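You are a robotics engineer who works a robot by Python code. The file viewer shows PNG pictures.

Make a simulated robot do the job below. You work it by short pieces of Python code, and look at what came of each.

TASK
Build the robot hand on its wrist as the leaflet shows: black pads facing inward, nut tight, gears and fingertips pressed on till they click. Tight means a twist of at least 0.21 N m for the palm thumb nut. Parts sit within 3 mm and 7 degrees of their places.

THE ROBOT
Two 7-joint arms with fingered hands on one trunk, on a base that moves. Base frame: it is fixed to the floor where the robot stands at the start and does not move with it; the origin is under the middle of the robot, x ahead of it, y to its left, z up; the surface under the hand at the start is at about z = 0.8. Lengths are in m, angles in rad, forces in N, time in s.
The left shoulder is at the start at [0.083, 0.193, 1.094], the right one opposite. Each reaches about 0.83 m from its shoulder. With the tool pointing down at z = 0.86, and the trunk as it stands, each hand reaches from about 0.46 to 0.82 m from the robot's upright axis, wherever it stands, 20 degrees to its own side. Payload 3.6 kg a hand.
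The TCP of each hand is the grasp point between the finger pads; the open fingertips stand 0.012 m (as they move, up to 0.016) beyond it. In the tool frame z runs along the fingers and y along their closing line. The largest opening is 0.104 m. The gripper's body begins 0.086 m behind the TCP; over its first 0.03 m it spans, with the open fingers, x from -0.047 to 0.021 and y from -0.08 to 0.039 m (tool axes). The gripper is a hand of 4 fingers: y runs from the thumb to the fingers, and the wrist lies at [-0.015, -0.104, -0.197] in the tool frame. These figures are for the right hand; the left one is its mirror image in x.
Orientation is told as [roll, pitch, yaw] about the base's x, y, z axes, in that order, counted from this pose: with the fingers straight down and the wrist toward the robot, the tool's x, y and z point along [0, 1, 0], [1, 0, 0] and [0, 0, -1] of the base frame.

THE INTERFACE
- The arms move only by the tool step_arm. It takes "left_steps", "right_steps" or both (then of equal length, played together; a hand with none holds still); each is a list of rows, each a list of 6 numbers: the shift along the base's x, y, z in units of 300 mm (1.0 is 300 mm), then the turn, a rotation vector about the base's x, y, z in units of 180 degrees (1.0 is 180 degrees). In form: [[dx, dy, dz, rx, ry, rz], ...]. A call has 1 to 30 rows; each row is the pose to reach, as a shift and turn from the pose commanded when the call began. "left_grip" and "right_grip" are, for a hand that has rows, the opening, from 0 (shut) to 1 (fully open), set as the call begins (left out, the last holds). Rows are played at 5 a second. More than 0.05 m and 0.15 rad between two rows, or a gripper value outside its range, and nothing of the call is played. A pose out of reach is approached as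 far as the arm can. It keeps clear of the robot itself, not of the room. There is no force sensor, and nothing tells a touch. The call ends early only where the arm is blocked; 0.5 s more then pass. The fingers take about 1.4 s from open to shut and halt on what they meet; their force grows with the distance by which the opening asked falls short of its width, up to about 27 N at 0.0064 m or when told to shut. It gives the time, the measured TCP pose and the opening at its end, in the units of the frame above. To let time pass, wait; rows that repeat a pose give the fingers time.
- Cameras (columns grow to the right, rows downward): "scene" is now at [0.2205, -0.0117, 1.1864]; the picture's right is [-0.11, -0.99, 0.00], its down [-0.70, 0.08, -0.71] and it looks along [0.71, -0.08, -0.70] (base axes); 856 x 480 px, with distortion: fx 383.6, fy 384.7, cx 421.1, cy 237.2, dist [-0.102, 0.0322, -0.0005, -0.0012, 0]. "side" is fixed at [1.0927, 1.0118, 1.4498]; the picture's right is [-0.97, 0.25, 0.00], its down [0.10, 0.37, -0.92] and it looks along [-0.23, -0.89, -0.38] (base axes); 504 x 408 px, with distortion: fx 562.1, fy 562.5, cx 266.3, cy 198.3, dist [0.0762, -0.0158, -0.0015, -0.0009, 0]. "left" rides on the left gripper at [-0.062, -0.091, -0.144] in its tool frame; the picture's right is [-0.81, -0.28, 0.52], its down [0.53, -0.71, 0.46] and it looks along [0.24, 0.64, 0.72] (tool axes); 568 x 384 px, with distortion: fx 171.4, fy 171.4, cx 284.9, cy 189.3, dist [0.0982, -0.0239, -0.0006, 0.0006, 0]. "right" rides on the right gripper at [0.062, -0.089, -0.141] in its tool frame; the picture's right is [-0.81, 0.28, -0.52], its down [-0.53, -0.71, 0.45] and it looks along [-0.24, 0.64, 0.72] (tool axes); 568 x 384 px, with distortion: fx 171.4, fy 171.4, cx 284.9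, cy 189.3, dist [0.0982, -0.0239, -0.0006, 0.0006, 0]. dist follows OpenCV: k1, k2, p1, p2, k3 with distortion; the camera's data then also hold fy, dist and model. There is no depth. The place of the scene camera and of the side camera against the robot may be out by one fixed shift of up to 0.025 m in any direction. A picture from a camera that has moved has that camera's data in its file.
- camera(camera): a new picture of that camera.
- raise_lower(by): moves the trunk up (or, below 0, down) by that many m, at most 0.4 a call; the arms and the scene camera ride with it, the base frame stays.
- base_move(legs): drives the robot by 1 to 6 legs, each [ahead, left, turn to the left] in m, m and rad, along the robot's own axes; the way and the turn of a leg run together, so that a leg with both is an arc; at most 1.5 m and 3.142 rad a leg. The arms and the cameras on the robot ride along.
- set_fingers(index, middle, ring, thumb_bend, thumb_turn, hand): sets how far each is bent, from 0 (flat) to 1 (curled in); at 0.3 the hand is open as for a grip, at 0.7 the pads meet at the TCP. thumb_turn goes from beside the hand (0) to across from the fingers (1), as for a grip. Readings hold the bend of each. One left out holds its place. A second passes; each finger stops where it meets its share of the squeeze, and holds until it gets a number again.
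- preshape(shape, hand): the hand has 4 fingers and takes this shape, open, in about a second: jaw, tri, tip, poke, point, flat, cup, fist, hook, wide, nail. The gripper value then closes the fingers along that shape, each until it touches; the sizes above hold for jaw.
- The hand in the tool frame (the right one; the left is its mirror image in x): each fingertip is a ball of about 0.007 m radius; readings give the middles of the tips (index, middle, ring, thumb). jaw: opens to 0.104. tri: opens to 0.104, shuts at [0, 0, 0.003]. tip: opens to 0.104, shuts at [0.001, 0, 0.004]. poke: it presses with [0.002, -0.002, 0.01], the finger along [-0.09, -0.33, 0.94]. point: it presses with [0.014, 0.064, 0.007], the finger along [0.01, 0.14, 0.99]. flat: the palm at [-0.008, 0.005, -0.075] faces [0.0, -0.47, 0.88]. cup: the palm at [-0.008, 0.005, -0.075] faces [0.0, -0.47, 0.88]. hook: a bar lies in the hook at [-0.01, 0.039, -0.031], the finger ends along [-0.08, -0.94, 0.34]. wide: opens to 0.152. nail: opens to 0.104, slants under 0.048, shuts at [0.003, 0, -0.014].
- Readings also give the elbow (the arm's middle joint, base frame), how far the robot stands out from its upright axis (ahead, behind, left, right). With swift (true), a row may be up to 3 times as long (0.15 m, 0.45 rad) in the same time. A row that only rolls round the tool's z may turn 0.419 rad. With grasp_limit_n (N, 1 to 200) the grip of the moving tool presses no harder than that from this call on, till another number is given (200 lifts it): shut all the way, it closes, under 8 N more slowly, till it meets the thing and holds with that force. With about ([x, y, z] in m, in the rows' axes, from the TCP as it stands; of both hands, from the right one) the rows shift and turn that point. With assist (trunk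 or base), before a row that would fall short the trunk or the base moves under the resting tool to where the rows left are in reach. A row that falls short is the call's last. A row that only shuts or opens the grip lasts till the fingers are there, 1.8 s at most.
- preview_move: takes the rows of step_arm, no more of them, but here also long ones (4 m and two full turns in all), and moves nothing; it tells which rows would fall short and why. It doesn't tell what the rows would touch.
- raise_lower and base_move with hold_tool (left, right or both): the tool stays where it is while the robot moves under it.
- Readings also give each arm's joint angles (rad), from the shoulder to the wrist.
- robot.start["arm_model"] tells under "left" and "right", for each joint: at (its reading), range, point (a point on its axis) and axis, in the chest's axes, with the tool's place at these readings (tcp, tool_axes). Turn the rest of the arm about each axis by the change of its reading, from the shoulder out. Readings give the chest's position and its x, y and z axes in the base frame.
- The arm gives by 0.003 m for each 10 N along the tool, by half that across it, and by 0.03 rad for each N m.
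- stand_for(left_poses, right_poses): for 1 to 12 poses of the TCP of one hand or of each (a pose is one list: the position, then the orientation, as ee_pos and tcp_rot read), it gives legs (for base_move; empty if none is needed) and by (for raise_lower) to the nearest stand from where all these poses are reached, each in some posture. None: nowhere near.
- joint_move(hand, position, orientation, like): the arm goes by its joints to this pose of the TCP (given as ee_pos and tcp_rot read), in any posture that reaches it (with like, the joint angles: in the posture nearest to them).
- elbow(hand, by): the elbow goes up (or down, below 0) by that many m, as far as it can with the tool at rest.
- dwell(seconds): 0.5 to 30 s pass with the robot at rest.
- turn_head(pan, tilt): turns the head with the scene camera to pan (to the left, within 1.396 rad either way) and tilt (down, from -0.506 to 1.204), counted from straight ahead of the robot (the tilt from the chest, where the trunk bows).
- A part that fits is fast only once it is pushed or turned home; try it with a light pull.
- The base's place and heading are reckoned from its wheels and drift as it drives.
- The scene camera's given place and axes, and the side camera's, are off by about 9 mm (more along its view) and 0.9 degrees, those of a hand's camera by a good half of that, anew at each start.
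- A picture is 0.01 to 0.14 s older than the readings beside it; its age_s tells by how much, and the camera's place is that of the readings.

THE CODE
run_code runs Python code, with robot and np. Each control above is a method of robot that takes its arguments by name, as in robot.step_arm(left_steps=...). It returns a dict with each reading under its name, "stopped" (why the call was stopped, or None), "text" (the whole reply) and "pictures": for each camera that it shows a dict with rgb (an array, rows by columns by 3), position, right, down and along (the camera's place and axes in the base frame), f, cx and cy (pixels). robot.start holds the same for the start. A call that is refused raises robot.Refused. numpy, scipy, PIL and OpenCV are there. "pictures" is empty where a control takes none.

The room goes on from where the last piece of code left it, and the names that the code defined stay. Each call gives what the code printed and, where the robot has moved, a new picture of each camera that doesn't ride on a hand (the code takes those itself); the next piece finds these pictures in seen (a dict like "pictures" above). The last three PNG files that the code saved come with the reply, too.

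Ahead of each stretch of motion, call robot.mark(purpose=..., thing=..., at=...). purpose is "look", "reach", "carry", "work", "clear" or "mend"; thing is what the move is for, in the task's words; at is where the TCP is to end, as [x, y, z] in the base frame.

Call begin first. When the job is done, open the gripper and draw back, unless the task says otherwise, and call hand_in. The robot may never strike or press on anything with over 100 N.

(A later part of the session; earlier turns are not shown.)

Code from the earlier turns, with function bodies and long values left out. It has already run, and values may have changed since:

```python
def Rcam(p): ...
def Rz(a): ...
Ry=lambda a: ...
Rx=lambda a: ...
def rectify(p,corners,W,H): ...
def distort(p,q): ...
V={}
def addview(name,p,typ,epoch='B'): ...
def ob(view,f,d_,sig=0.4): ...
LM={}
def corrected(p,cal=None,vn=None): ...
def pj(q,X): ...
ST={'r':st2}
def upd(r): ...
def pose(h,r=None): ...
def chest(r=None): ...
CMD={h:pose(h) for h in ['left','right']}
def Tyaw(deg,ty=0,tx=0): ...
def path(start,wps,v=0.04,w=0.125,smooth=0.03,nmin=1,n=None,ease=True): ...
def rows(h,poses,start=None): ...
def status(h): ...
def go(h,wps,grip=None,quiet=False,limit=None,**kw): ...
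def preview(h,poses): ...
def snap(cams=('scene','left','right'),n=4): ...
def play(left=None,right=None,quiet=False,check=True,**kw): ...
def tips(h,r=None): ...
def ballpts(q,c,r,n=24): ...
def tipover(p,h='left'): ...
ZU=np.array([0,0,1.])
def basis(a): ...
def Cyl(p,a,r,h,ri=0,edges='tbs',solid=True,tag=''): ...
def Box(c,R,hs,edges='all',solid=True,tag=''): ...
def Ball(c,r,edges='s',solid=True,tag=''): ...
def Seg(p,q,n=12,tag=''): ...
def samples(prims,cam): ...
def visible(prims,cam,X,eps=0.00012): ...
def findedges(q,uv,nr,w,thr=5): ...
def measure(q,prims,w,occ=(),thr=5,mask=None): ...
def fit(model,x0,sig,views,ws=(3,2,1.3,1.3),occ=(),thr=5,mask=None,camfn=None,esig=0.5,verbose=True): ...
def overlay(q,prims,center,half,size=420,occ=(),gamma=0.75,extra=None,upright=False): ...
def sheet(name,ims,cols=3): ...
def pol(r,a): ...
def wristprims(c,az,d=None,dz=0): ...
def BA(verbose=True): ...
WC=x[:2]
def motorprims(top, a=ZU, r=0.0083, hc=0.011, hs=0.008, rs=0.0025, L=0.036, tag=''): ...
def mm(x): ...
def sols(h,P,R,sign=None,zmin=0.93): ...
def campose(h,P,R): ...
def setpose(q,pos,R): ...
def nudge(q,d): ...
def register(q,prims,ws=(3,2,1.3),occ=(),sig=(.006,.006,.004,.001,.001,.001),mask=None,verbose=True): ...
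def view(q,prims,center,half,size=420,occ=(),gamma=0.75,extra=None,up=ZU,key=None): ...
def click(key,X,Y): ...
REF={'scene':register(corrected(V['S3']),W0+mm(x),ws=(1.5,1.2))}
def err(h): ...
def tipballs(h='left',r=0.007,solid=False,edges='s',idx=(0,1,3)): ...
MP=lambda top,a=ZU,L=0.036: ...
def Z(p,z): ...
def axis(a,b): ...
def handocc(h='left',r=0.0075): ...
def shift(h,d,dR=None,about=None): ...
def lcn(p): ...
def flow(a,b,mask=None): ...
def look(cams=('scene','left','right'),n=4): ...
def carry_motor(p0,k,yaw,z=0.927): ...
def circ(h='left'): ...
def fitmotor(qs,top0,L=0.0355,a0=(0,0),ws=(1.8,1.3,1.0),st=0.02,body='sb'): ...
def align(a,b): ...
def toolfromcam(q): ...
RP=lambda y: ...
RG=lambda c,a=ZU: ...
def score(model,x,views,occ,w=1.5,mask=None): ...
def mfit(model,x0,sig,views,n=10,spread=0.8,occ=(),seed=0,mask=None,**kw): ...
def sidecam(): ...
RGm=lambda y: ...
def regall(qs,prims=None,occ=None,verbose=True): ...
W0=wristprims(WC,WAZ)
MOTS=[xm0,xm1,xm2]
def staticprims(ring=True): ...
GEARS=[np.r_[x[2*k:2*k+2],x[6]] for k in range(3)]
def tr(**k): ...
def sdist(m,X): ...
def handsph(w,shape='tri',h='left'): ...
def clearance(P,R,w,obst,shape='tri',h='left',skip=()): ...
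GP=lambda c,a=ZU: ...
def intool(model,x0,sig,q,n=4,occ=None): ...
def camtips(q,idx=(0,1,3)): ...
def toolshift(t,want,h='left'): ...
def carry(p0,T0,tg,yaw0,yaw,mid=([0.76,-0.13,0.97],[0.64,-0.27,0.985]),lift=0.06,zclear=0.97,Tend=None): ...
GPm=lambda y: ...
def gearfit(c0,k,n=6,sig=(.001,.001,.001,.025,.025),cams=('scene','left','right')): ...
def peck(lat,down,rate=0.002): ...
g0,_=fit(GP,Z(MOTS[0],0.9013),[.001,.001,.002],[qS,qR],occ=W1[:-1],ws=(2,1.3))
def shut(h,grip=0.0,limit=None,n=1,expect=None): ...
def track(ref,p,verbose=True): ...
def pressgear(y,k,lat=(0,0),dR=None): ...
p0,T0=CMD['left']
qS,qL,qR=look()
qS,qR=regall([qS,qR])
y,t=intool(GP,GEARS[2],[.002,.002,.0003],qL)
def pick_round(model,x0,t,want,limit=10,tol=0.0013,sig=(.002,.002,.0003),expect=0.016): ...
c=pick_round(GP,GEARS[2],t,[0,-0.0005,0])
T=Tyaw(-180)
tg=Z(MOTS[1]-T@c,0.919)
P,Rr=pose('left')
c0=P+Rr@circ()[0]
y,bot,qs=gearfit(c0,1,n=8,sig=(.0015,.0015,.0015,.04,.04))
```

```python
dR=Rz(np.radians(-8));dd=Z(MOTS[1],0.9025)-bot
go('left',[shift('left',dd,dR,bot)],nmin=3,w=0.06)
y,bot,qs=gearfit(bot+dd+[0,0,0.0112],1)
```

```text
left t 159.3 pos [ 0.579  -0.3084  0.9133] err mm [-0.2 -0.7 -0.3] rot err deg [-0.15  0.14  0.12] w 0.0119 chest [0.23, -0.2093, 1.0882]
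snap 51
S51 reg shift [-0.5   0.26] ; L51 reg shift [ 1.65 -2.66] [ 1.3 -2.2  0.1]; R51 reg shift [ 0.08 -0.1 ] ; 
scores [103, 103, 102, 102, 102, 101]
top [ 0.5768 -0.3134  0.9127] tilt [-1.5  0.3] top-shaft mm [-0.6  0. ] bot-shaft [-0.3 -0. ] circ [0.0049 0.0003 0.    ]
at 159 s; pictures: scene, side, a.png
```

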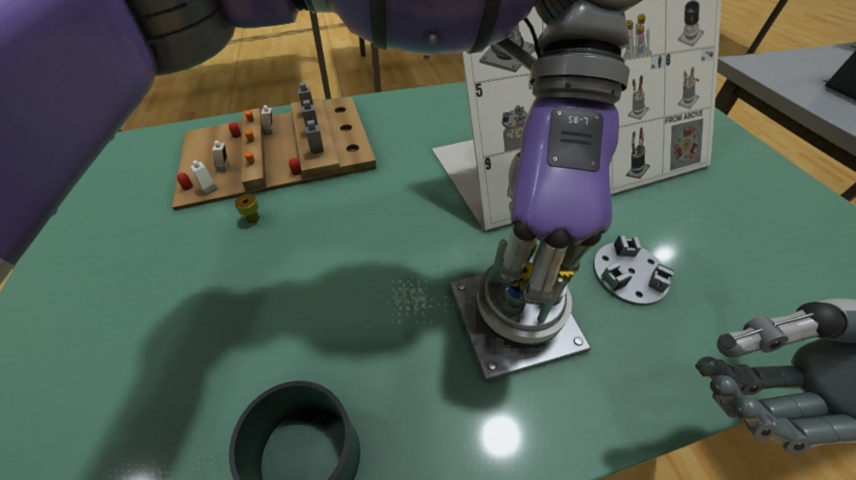

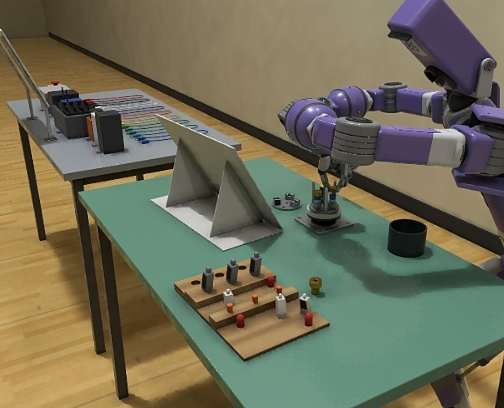

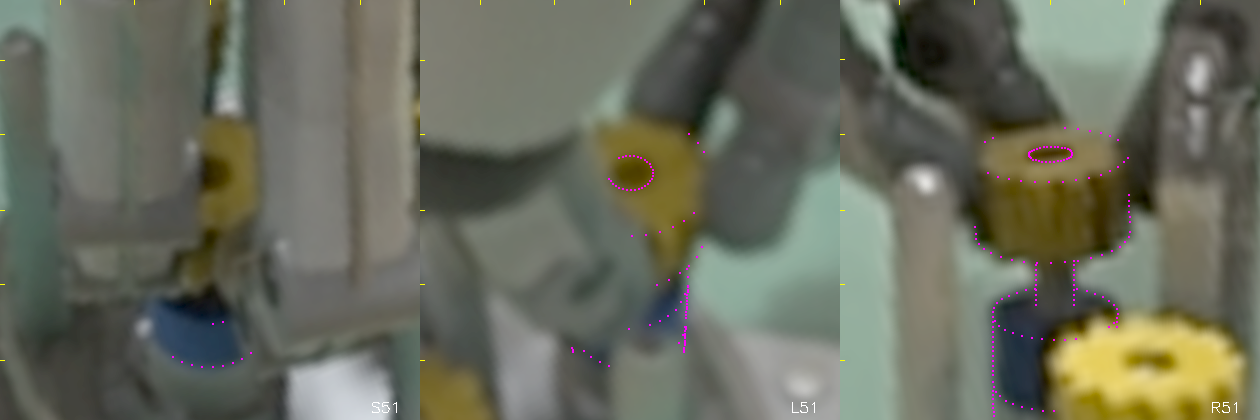

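```python
peck([0.0004,0.0],0.0045)
y,bot,qs=gearfit(y[:3]+[0,0,-0.004],1,sig=(.001,.001,.0015,.03,.03))
```

```text
left t 160.4 pos [ 0.5786 -0.3076  0.9079] err mm [-1.   0.1 -1.2] rot err deg [-0.06  0.01  0.23] w 0.0119 chest [0.23, -0.2092, 1.0882]
snap 52
S52 reg shift [-0.23  0.43] ; L52 reg shift [ 1.33 -3.14] [ 2.2 -2.1  0.5]; R52 reg shift [ 0.11 -0.14] ; 
scores [98, 98, 98, 97, 97, 97]
top [ 0.5772 -0.3132  0.9078] tilt [-1.3  0.1] top-shaft mm [-0.3  0.2] bot-shaft [-0.   0.2] circ [0.0049 0.0003 0.    ]
at 160 s; pictures: scene, side, a.png
```

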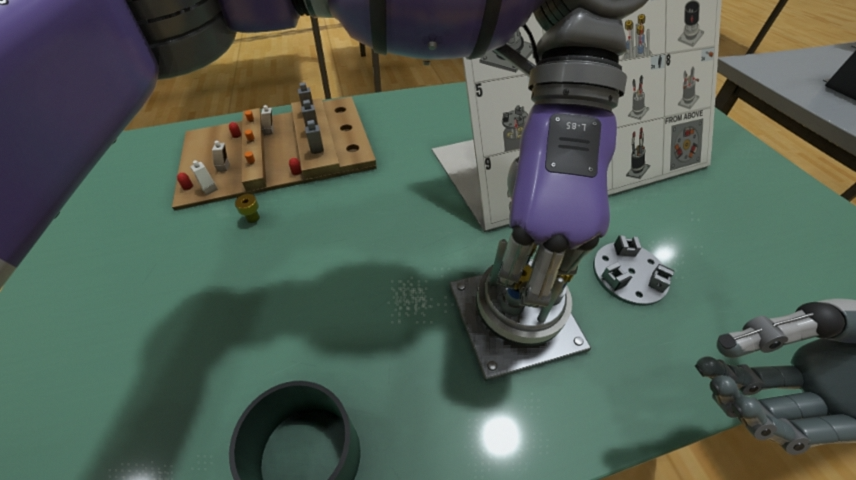

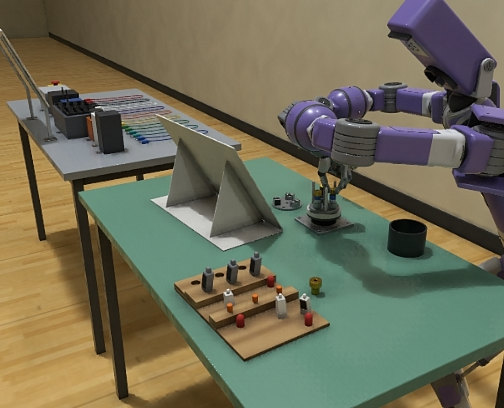

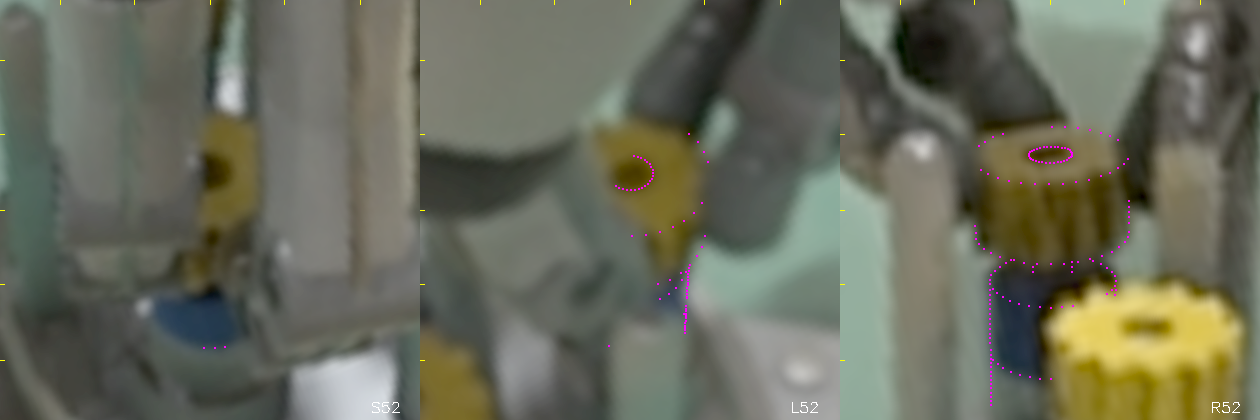

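```python
y1,y2=pressgear(y,1,(0.0002,-0.0002));print(ST['r']['left_fingertips'])
```

```text
left t 162.0 pos [ 0.5787 -0.3078  0.9004] err mm [-1.1  0.1  5.1] rot err deg [-0.23  0.03  0.12] w 0.0119 chest [0.2296, -0.2089, 1.0883]
snap 53
S53 reg shift [-0.12  0.19] ; L53 reg shift [ 1.68 -2.76] [ 1.5 -2.4  0.4]; R53 reg shift [ 0.15 -0.03] ; 
scores [74, 72, 70, 70, 44, 37]
top [ 0.5768 -0.3127  0.9022] tilt [-1.  -1.1] top-shaft mm [-0.6  0.7] bot-shaft [-0.4  0.9] circ [0.0066 0.0013 0.    ]
left t 163.3 pos [ 0.5797 -0.3091  0.9053] err mm [-0.1 -1.2 -0.5] rot err deg [-0.06  0.01  0.23] w 0.0113 chest [0.2299, -0.2092, 1.0882]
snap 54
S54 reg shift [-0.34  0.4 ] ; L54 reg shift [ 0.82 -1.34] [ 0.9 -1.3  0.1]; R54 reg shift [ 0.12 -0.11] ; 
scores [67, 57, 57, 55, 50, 45]
top [ 0.5769 -0.3129  0.9057] tilt [-1.  -1.4] top-shaft mm [-0.5  0.5] bot-shaft [-0.3  0.8] circ [0.0068 0.0014 0.    ]
[[-0.008, 0.0057, 0.0036], [0.0079, 0.0168, 0.0032], [0.0249, -0.0042, -0.0666], [0.0013, -0.013, 0.0017]]
at 163 s; pictures: scene, side, a.png
```

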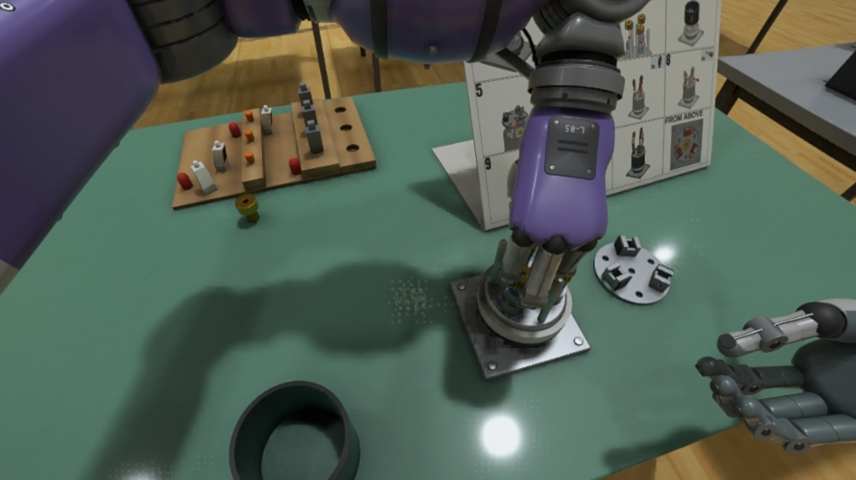

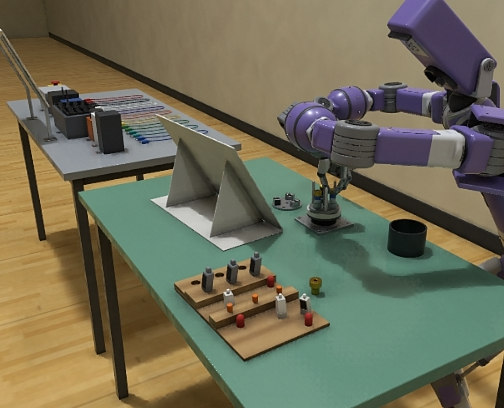

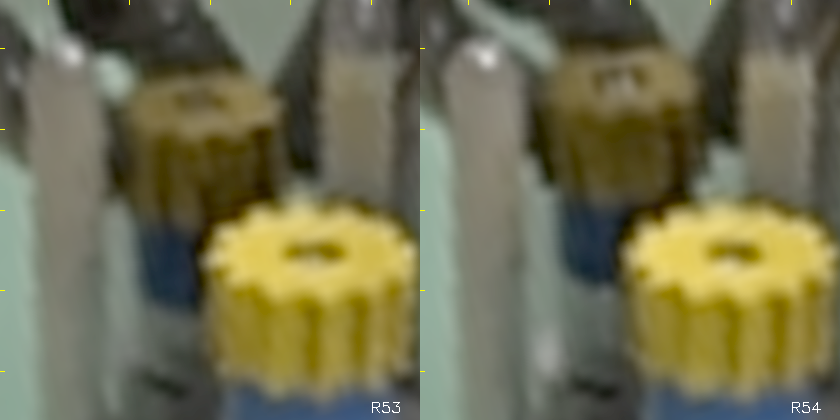

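```python
go('left',[shift('left',[0,0,-0.0038])],v=0.002,ease=False,quiet=True)
robot.mark(purpose='clear',thing='third gear',at=list(CMD['left'][0]+[0,0,0.06]))
shut('left',0.28,10)
p0,T0=CMD['left']
go('left',[(Z(p0,0.965),T0)],v=0.02)
qS,qL,qR=look()
W1=staticprims()+sum([MP(m,L=0.02)[:2]+GP(Z(m,0.9022)) for m in MOTS],[])
qS,qL,qR=regall([qS,qL,qR])
f=lambda y:GP(y[:3])+MP(np.r_[y[:2],y[3]],L=0.02)[:2]
g,_=fit(f,np.r_[MOTS[1][:2],0.902,0.8896],[.001,.001,.002,.002],[qS,qL,qR],occ=W0+handocc(),ws=(2,1.3));print('gear, motor top',g)
qD=sidecam()
vs=[corrected(V[n]) for n in ['S0','S1','R0','D0']]+[qS,qR]
SP=lambda y:[Cyl(np.r_[y[:2],y[2]],ZU,y[3],y[5],ri=y[4],edges='tbis')]
y,sd=mfit(SP,np.r_[0.447,-0.128,0.802,0.046,0.042,0.062],[.003,.003,.002,.002,.002,.003],vs,n=5,ws=(4,3,2,1.3,1));print(y,sd);SHELL=y
sheet('a.png',[view(q,SP(y),np.r_[y[:2],0.835],0.07) for q in (vs[0],vs[1],vs[3],qS,qR)]+[view(qR,None,np.r_[WC,0.895],0.045)])
```

```text
left t 165.6 pos [ 0.5792 -0.308   0.9013] err mm [-0.6 -0.1 -0.7] rot err deg [-0.06  0.01  0.23] w 0.0311 chest [0.23, -0.2092, 1.0882]
[[-0.0095, 0.0219, 0.0044], [0.0086, 0.0227, 0.004], [0.0255, -0.0066, -0.0555], [0.0002, -0.0221, 0.002]]
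left t 167.2 pos [ 0.579  -0.3073  0.964 ] err mm [-0.8  0.6 -1. ] rot err deg [-0.06  0.01  0.23] w 0.0293 chest [0.2302, -0.2093, 1.0877]
snap 55
S55 reg shift [-0.39  0.19] ; L55 reg shift [ 0.18 -2.14] [ 2.1 -0.9  0.3]; R55 reg shift [ 0.05 -0.04] ; 
fit: [('S55', 159, 0.52), ('L55', 148, 0.31), ('R55', 191, 0.35)]
gear, motor top [ 0.5775 -0.3133  0.9025  0.8891]
scores [415, 415, 415, 390, 306]
[ 0.4465 -0.13    0.8003  0.0457  0.0417  0.063 ] [0.0001 0.     0.0002 0.     0.0001 0.0003]
at 167 s; pictures: scene, side, a.png
```

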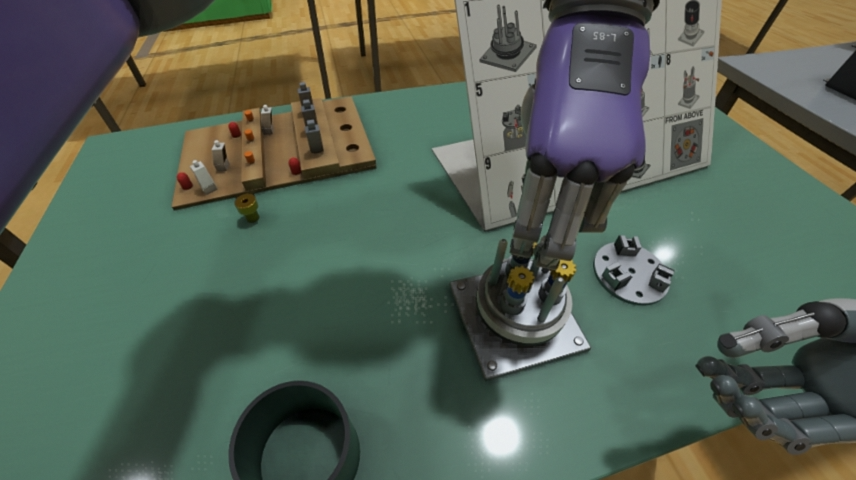

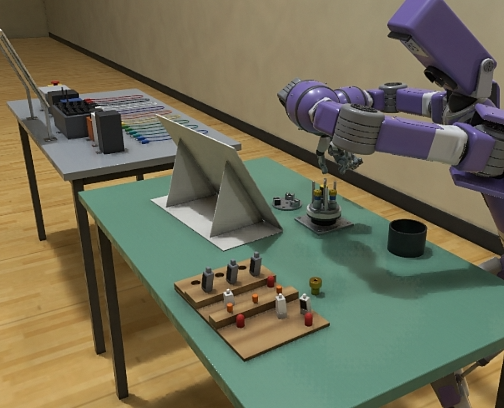

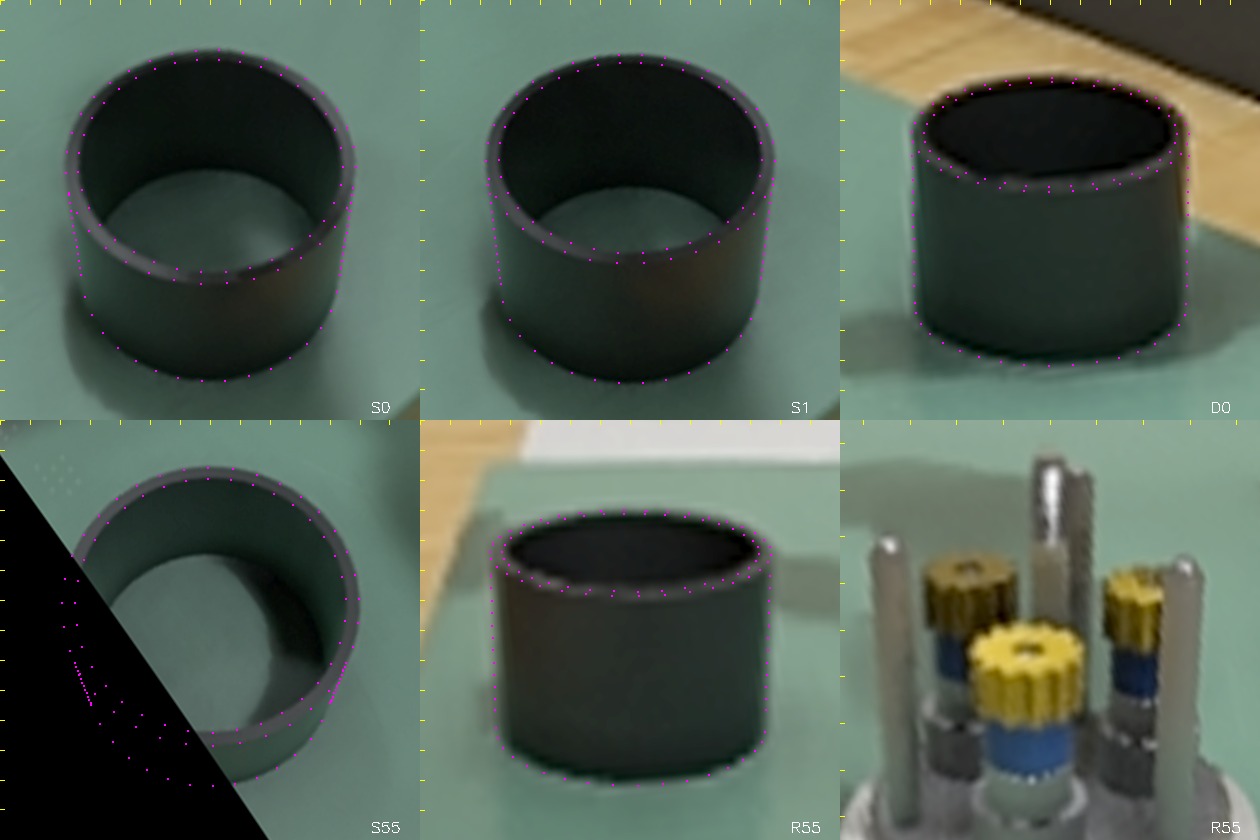

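```python
SH=np.r_[SHELL[:2],0.853]
for yw in (-170,-190,-205,-220):
    for ty in (-20,0,20):
        T=Tyaw(yw,ty);ps=path(CMD['left'],[(Z(SH,0.92)+[0.02,-0.02,0.02],T),(Z(SH,0.885),T),(SH,T)])
        t=preview('left',ps)['text'];Q,mg,E=sols('left',SH,T,-1)
        print(yw,ty,round(mg.max(),2) if len(mg) else None,t[:150].split('\n')[0])
```

```text
-170 -20 0.17 every row is in reach
-170 0 0.02 every row is in reach
-170 20 None left hand would fall short: row 7, 8, 9 (row 7: joint 4 at its end (1 is at the shoulder); short by 0.028 m and 0.0 rad; the last pose is in reach wit
-190 -20 0.17 every row is in reach
-190 0 0.06 every row is in reach
-190 20 0.01 every row is in reach
-205 -20 0.15 every row is in reach
-205 0 0.07 every row is in reach
-205 20 0.06 every row is in reach
-220 -20 0.11 every row is in reach
-220 0 0.06 every row is in reach
-220 20 0.1 every row is in reach
at 167 s; pictures: scene, side
```

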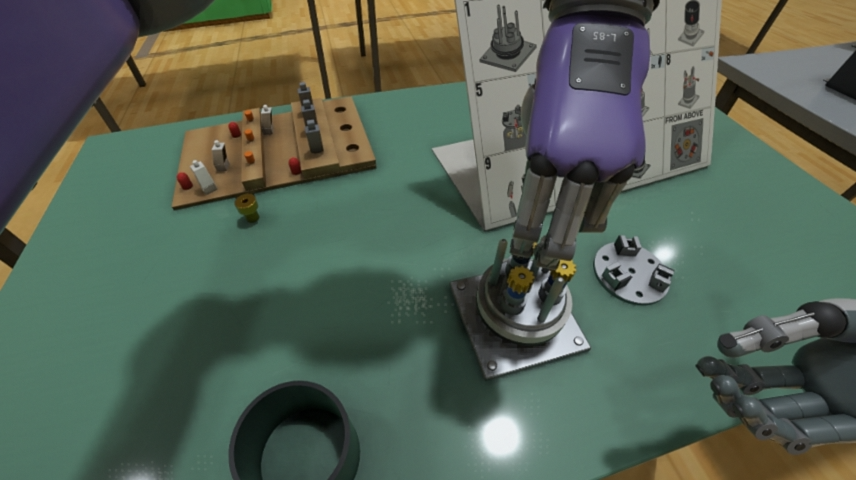

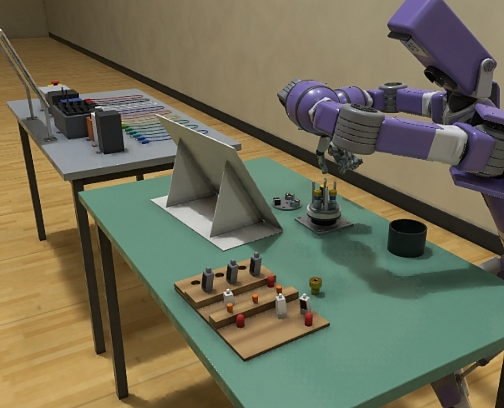

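```python
T=Tyaw(-196);tg=Z(SH,0.885)
robot.mark(purpose='reach',thing='black shell',at=list(SH))
go('left',[([0.55,-0.25,0.965],Tyaw(-190)),(Z(SH,0.925)+[0.01,-0.012,0],T),(tg,T)],grip=1.0,smooth=0.04,v=0.028)
print(ST['r']['left_fingertips'],ST['r']['left_joint angles'])
qS,qL,qR=look(n=3)
SHP=lambda c,a=ZU:[Cyl(np.asarray(c),a,0.0457,0.0622,ri=0.0417,edges='tbis',tag='shell')]
y,t=intool(SHP,np.r_[SHELL[:2],0.801],[.002,.002,.0005],qL)
sheet('a.png',[view(qS,SHP(np.r_[SHELL[:2],0.801])+tipballs(),y+[0,0,0.05],0.08),view(qL,SHP(y)+camtips(qL),y+[0,0,0.05],0.08),view(qR,SHP(np.r_[SHELL[:2],0.801])+tipballs(),y+[0,0,0.05],0.08)])
```

```text
left t 169.7 pos [ 0.4442 -0.1314  0.8842] err mm [-2.3 -1.4 -0.8] rot err deg [-0.12 -0.2  -0.13] w 0.1026 chest [0.229, -0.2096, 1.0883]
[[-0.0096, 0.0583, 0.0027], [0.0087, 0.0587, 0.0041], [0.0247, -0.0068, -0.0547], [0.0004, -0.0596, 0.0022]] [2.325, 0.988, -1.73, 2.456, 2.253, -1.492, -1.607]
snap 56
scores [35, 33, 15, 15]
world [ 0.4447 -0.1268  0.8009] in tool mm [-4.   1.5 83.5]
at 170 s; pictures: scene, side, a.png
```

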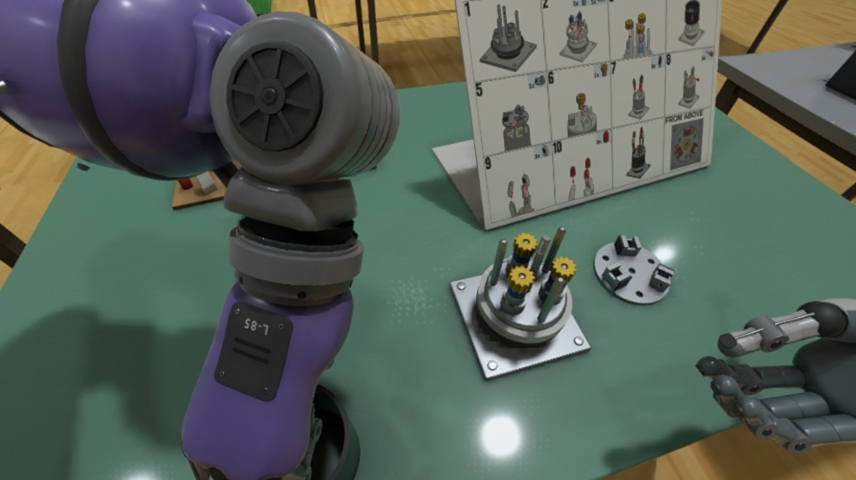

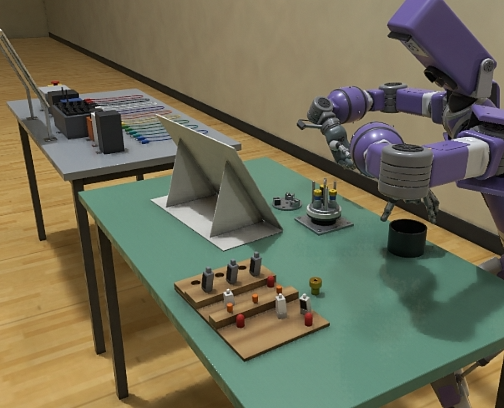

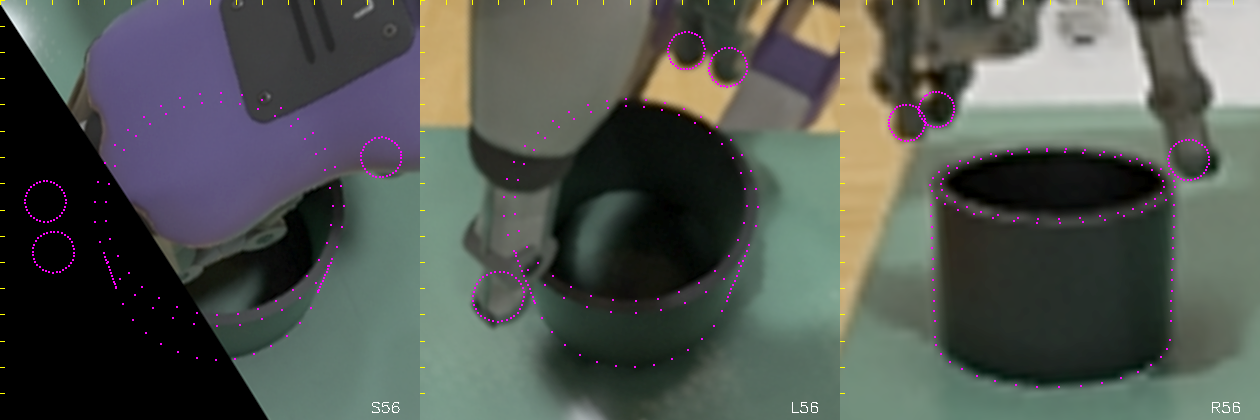

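```python
dd=toolshift([-0.0028,0,0.032],[0,0,0])
go('left',[shift('left',[dd[0],dd[1],-0.008]),shift('left',dd)],v=0.012)
shut('left',0.0,12,expect=0.093);print(circ())
robot.mark(purpose='carry',thing='black shell',at=list(np.r_[WC,0.898]))
go('left',[shift('left',[0.002,-0.002,0.03])],v=0.01)
qS,qL,qR=look(n=3);qD=sidecam()
SHm=lambda y:SHP(y[:3],axis(y[3],y[4]))
P,Rr=pose('left')
y,sd=mfit(SHm,np.r_[P+Rr@[0,0,0.052],0,0],[.002,.002,.002,.03,.03],[qS,qL,qR,qD],n=5,occ=handocc(),ws=(3,2,1.3));print(y[:3],np.degrees(y[3:]),'in tool',Rr.T@(y[:3]-P),ST['r']['left_fingertips'])
sheet('a.png',[view(q,SHm(y),y[:3]+[0,0,0.04],0.08) for q in (qL,qR,qD)])
```

```text
left t 170.9 pos [ 0.4462 -0.1279  0.8538] err mm [-1.1 -0.5  0.8] rot err deg [-0.03 -0.11 -0.02] w 0.1026 chest [0.229, -0.2095, 1.0883]
left t 171.8 pos [ 0.4463 -0.1281  0.8536] err mm [-1.  -0.7  0.6] rot err deg [-0.03 -0.11 -0.13] w 0.0863 chest [0.229, -0.2096, 1.0883]
[[-0.0086, 0.0511, 0.0028], [0.0091, 0.0501, 0.0034], [0.0247, -0.0068, -0.0547], [-0.0001, -0.0537, 0.002]]
(array([-0.0027, -0.0012,  0.    ]), 0.05259893706522048)
left t 173.3 pos [ 0.4496 -0.1301  0.8832] err mm [ 0.3 -0.7  0.2] rot err deg [-0.03 -0.11 -0.02] w 0.0836 chest [0.2304, -0.2095, 1.0856]
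snap 57
scores [177, 176, 176, 176, 175]
[ 0.4504 -0.1297  0.8326] [-0.4166 -0.1528] in tool [-0.0006 -0.0005  0.0506] [[-0.0086, 0.05, 0.0033], [0.0091, 0.0501, 0.0034], [0.0252, -0.0047, -0.0653], [0.0, -0.0498, 0.0031]]
at 173 s; pictures: scene, side, a.png
```

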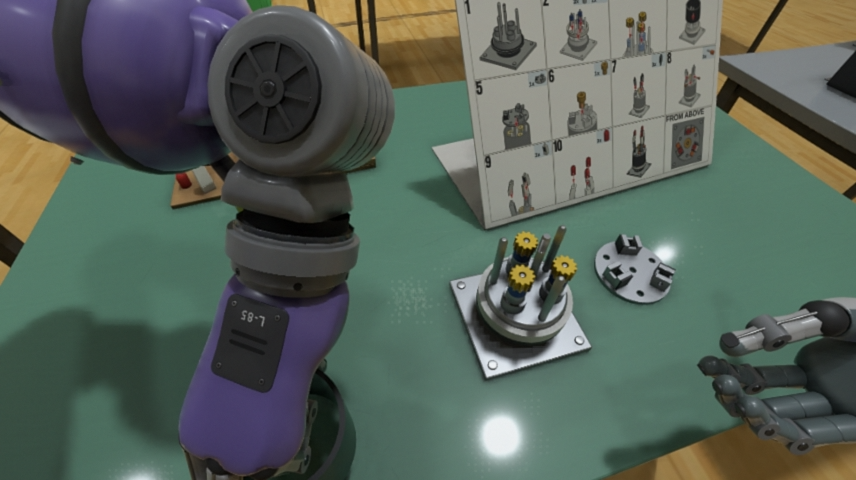

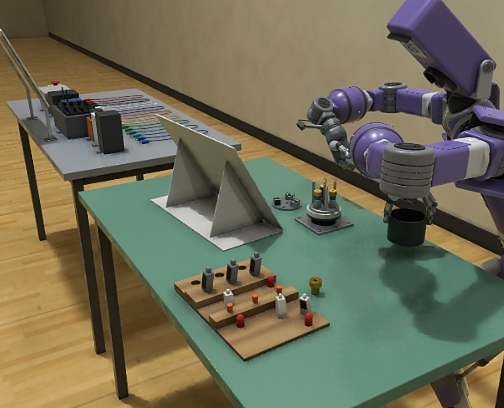

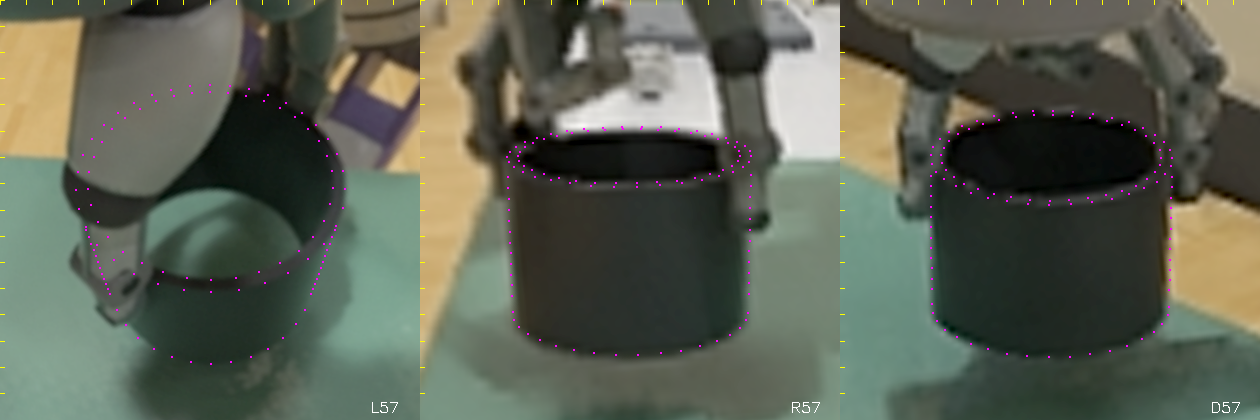

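```python
T=Tyaw(-150);soff=np.array([-0.0006,-0.0005,0.0506]);tg=np.r_[WC,0.924]-T@soff
go('left',[([0.49,-0.17,0.95],Tyaw(-190)),([0.555,-0.245,1.005],Tyaw(-168)),(Z(tg,1.005),T),(tg,T)],smooth=0.04,v=0.032)
P,Rr=pose('left');c0=P+Rr@soff
def shellfit(c0,sig=(.002,.002,.002,.02,.02),n=5):
    qs=regall(look(n=3),occ=handocc()+SHP(c0))
    y,sd=mfit(SHm,np.r_[c0,0,0],sig,qs,n=n,occ=handocc()+W1,ws=(3,2,1.3));print(y[:3],'off mm',((y[:2]-WC)*1000).round(1),np.degrees(y[3:]))
    sheet('a.png',[view(q,SHm(y),y[:3]+[0,0,0.02],0.07,occ=W1) for q in qs]);return y,qs
y,qs=shellfit(c0)
```

```text
left t 176.2 pos [ 0.5947 -0.3324  0.9739] err mm [ 0.1 -1.7 -0.7] rot err deg [-0.14  0.12 -0.  ] w 0.0836 chest [0.2301, -0.2095, 1.088]
snap 58
S58 reg shift [-0.48  0.56] ; L58 reg shift [ 0.78 -1.24] [ 1.6 -0.7  0.7]; R58 reg shift [ 0.32 -0.17] ; 
scores [129, 129, 129, 129, 128]
[ 0.5943 -0.3319  0.9232] off mm [-0.4 -2. ] [ 0.6098 -0.7057]
at 176 s; pictures: scene, side, a.png
```

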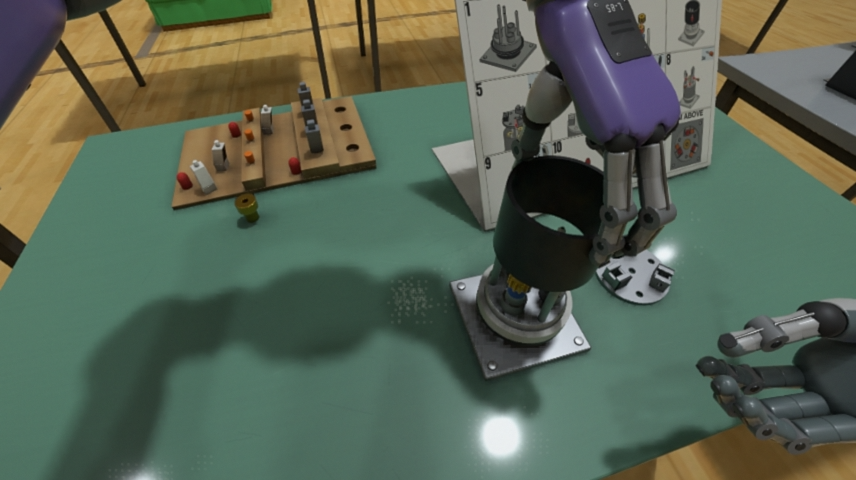

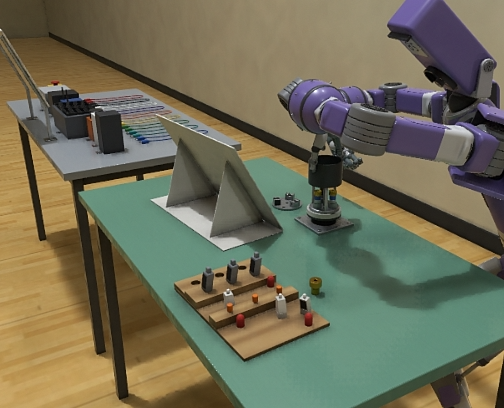

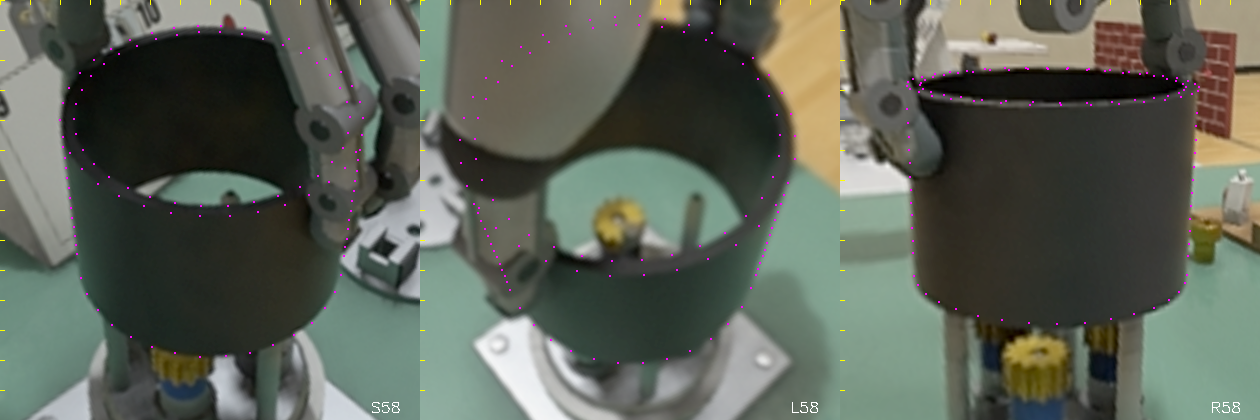

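```python
dd=np.r_[WC,0.858]-y[:3];dR=align(axis(*y[3:]),ZU)
go('left',[shift('left',[dd[0],dd[1],-0.003],dR,y[:3]),shift('left',dd,dR,y[:3])],v=0.013,smooth=0.002)
y,qs=shellfit(y[:3]+dd,sig=(.001,.001,.001,.015,.015))
```

```text
left t 178.1 pos [ 0.595  -0.3296  0.909 ] err mm [ 0.6 -1.5 -0.3] rot err deg [-0.06  0.1   0.11] w 0.085 chest [0.2302, -0.2095, 1.0876]
snap 59
S59 reg shift [-0.48  0.4 ] ; L59 reg shift [ 1.12 -0.84] [ 1.3 -0.6  0.7]; R59 reg shift [-0.01 -0.07] ; 
scores [115, 115, 115, 115, 114]
[ 0.5946 -0.3286  0.8574] off mm [-0.1  1.3] [-0.1955 -0.0918]
at 178 s; pictures: scene, side, a.png
```

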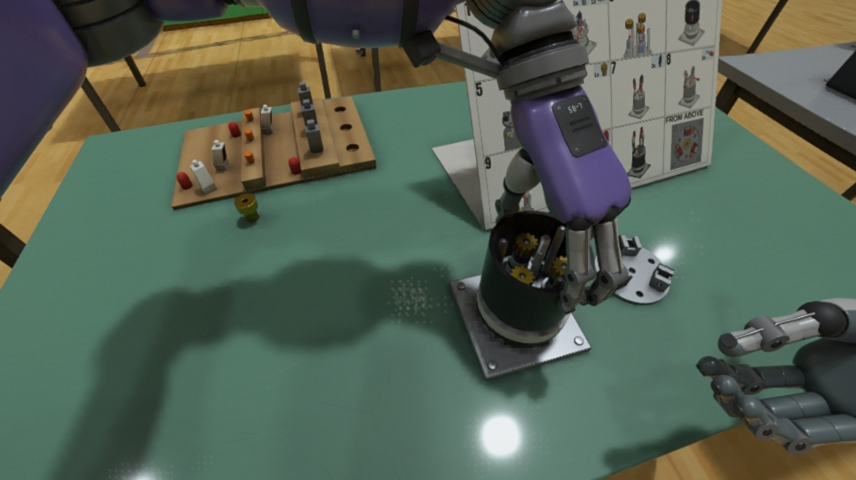

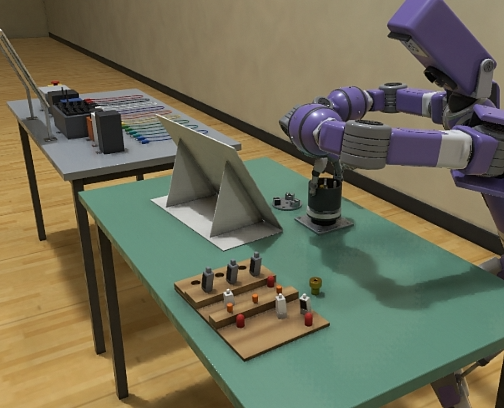

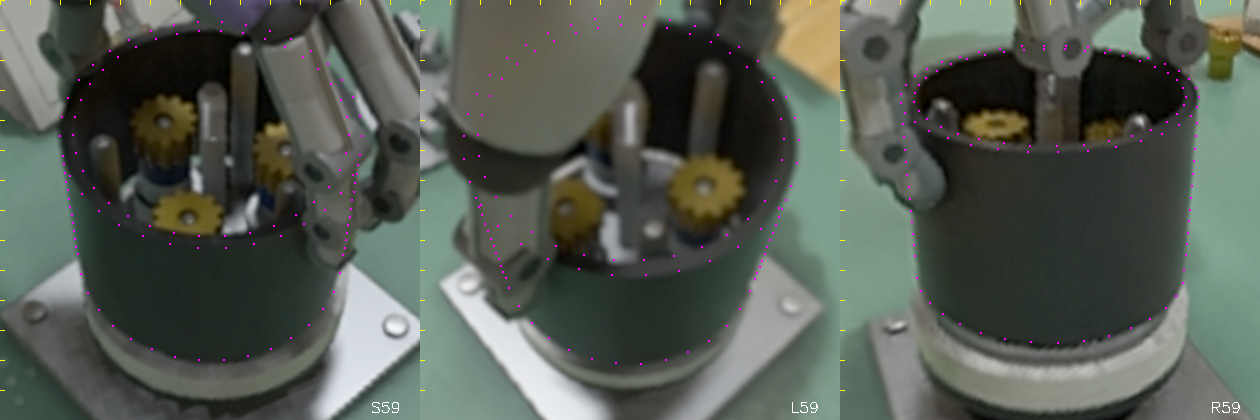

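```python
peck([0.0,-0.0013],0.0115,0.0025)
y,qs=shellfit(np.r_[WC,0.847],sig=(.001,.001,.002,.015,.015));print(ST['r']['left_fingertips'])
```

```text
left t 179.6 pos [ 0.5937 -0.33    0.899 ] err mm [-0.7 -0.6  1.2] rot err deg [-0.09  0.15  0.11] w 0.0838 chest [0.2301, -0.2094, 1.0877]
snap 60
S60 reg shift [-0.63  0.45] ; L60 reg shift [ 1.56 -1.06] [ 1.7 -0.6  1.4]; R60 reg shift [ 0.05 -0.1 ] ; 
scores [115, 115, 115, 115, 114]
[ 0.5946 -0.3298  0.8474] off mm [-0.1  0.1] [-0.1842 -0.2363]
[[-0.0094, 0.0485, 0.0037], [0.0091, 0.0501, 0.0034], [0.0252, -0.0047, -0.0653], [-0.0001, -0.0514, 0.0033]]
at 180 s; pictures: scene, side, a.png
```

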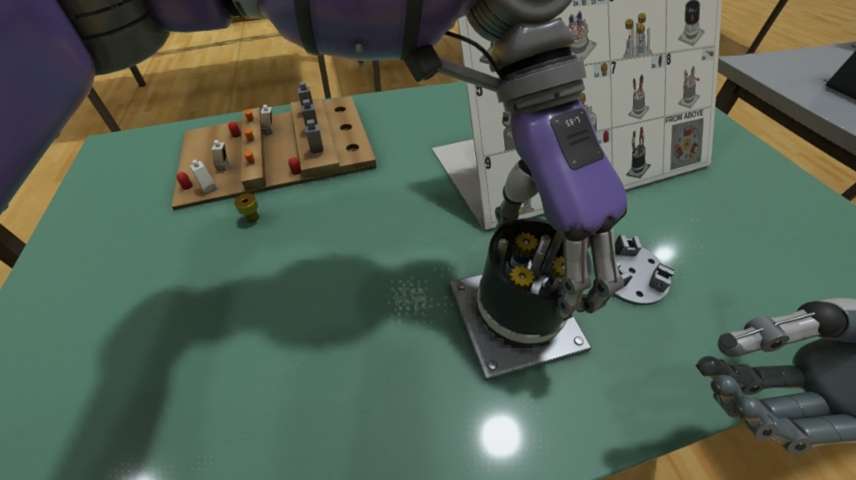

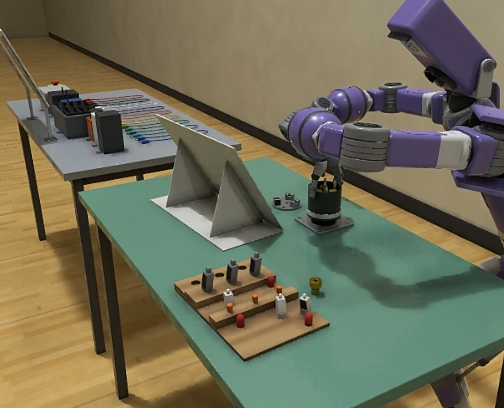

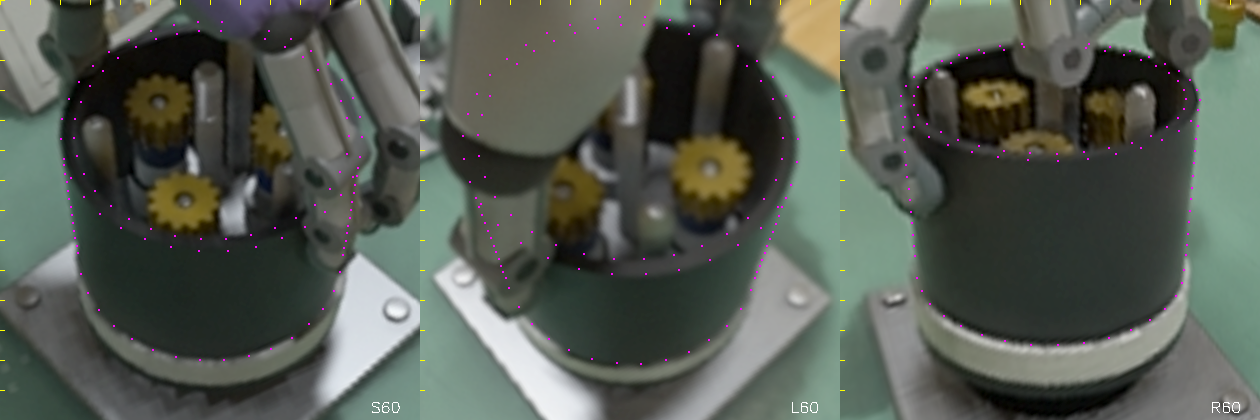

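```python
robot.mark(purpose='clear',thing='black shell',at=list(Z(CMD['left'][0],0.96)))
shut('left',1.0,10)
p0,T0=CMD['left']
go('left',[(Z(p0,0.96),T0)],v=0.02)
qS,qL,qR=look(n=4)
def staticprims2(): return [m for m in W0 if m['tag'] in('plate','')]+RG(np.r_[WC+[-0.0002,-0.0003],0.8346])+SHP(np.r_[WC,0.847])
W1=staticprims2()+[dict(m,p=Z(m['p'],0.903),h=m['p'][2]+m['h']-0.903) for m in W0 if m['tag'][:3] in('rod','stu')]+sum([GP(Z(m,0.9022)) for m in MOTS],[])
qS,qL,qR=regall([qS,qL,qR])
PD=dict(R=0.046,th=0.005,rh=0.034,hole=0.004,rf=0.031,fr=0.008,ft=0.011,fh=0.018,pt=0.005,pr=0.005,wl=0.003)
def palmprims(c,Rm,d=None,detail=True):
    """c: centre of the plate's top face; Rm: x toward fork 0"""
    d=d or PD;a=Rm[:,2];pr=[Cyl(c-a*d['th'],a,d['R'],d['th'],edges='tb',tag='disc'),Cyl(c-a*0.0001,a,d['hole'],0.0001,edges='t',solid=False,tag='hole')]
    for k in range(3):
        Rk=Rm@Rz(k*2*np.pi/3)
        pr.append(Cyl(c+Rk@pol(d['rh'],np.pi/3)-a*0.0001,a,d['hole'],0.0001,edges='t',solid=False,tag='hole'))
        for s in (1,-1): pr.append(Box(c+Rk@[d['rf'],s*(d['ft']+d['pt'])/2,d['fh']/2],Rk,[d['fr'],(d['ft']-d['pt'])/2,d['fh']/2],tag='cheek%d'%k))
        for s in (1,-1): pr.append(Box(c+Rk@[d['rf']+s*(d['fr']+d['pr'])/2,0,(d['fh']-d['wl'])/2],Rk,[(d['fr']-d['pr'])/2,d['pt']+0.0003,(d['fh']-d['wl'])/2],edges='top' if detail else '',tag='wall%d'%k))
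    return pr
ph=[LM[k]-LM['ph0'] for k in ('phA','phB','phC')];paz=np.angle(sum(np.exp(3j*np.arctan2(v[1],v[0])) for v in ph))/3-np.pi/3;print(np.degrees(paz),[np.linalg.norm(v[:2]) for v in ph],LM['ph0'])
vs=[corrected(V[n]) for n in ['S1','S2','S3','R2','R3','L2']]+[REF['right']]
keys=list(PD);fP=lambda x:palmprims(x[:3],Rz(x[3]),dict(zip(keys,x[4:])))
x,sd=fit(fP,np.r_[LM['ph0'],paz,[PD[k] for k in keys]],[.001,.001,.001,.02]+[.002]*len(keys),vs[:6],ws=(3,2,1.5,1.2,1));print(x[:3],np.degrees(x[3]),{k:round(a,4) for k,a in zip(keys,x[4:])})
PALM=x[:4];PD=dict(zip(keys,x[4:]))
sheet('a.png',[view(q,fP(x),x[:3]+[0,0,0.005],0.05,620) for q in (vs[2],vs[4],vs[6],vs[0])],2)
```

```text
left t 181.2 pos [ 0.5944 -0.3302  0.8964] err mm [ 0.  -0.8 -1.4] rot err deg [ 0.17  0.17 -0.  ] w 0.1017 chest [0.2302, -0.2095, 1.0876]
[[-0.0092, 0.0582, 0.003], [0.0081, 0.0583, 0.004], [0.0253, -0.0069, -0.056], [-0.0004, -0.06, 0.0019]]
left t 182.7 pos [ 0.5941 -0.3296  0.9606] err mm [-0.3 -0.2  0.6] rot err deg [0.04 0.16 0.06] w 0.1017 chest [0.2293, -0.209, 1.0891]
snap 61
S61 reg shift [-0.26  0.09] ; L61 reg shift [-0.04 -2.08] [ 2.4  0.1 -0.3]; R61 reg shift [ 0.07 -0.02] ; 
-3.396410198678216 [0.03387640509071508, 0.034183752838825236, 0.033636572848497935] [ 0.6573 -0.4807  0.8072]
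fit: [('S1', 436, 0.19), ('S2', 615, 0.16), ('S3', 590, 0.15), ('R2', 687, 0.19), ('R3', 659, 0.18), ('L2', 651, 0.28)]
[ 0.6576 -0.481   0.8066] -3.3625221082689425 {'R': 0.046, 'th': 0.0058, 'rh': 0.0339, 'hole': 0.0039, 'rf': 0.032, 'fr': 0.009, 'ft': 0.0111, 'fh': 0.0174, 'pt': 0.0053, 'pr': 0.0061, 'wl': 0.0047}
at 183 s; pictures: scene, side, a.png
```

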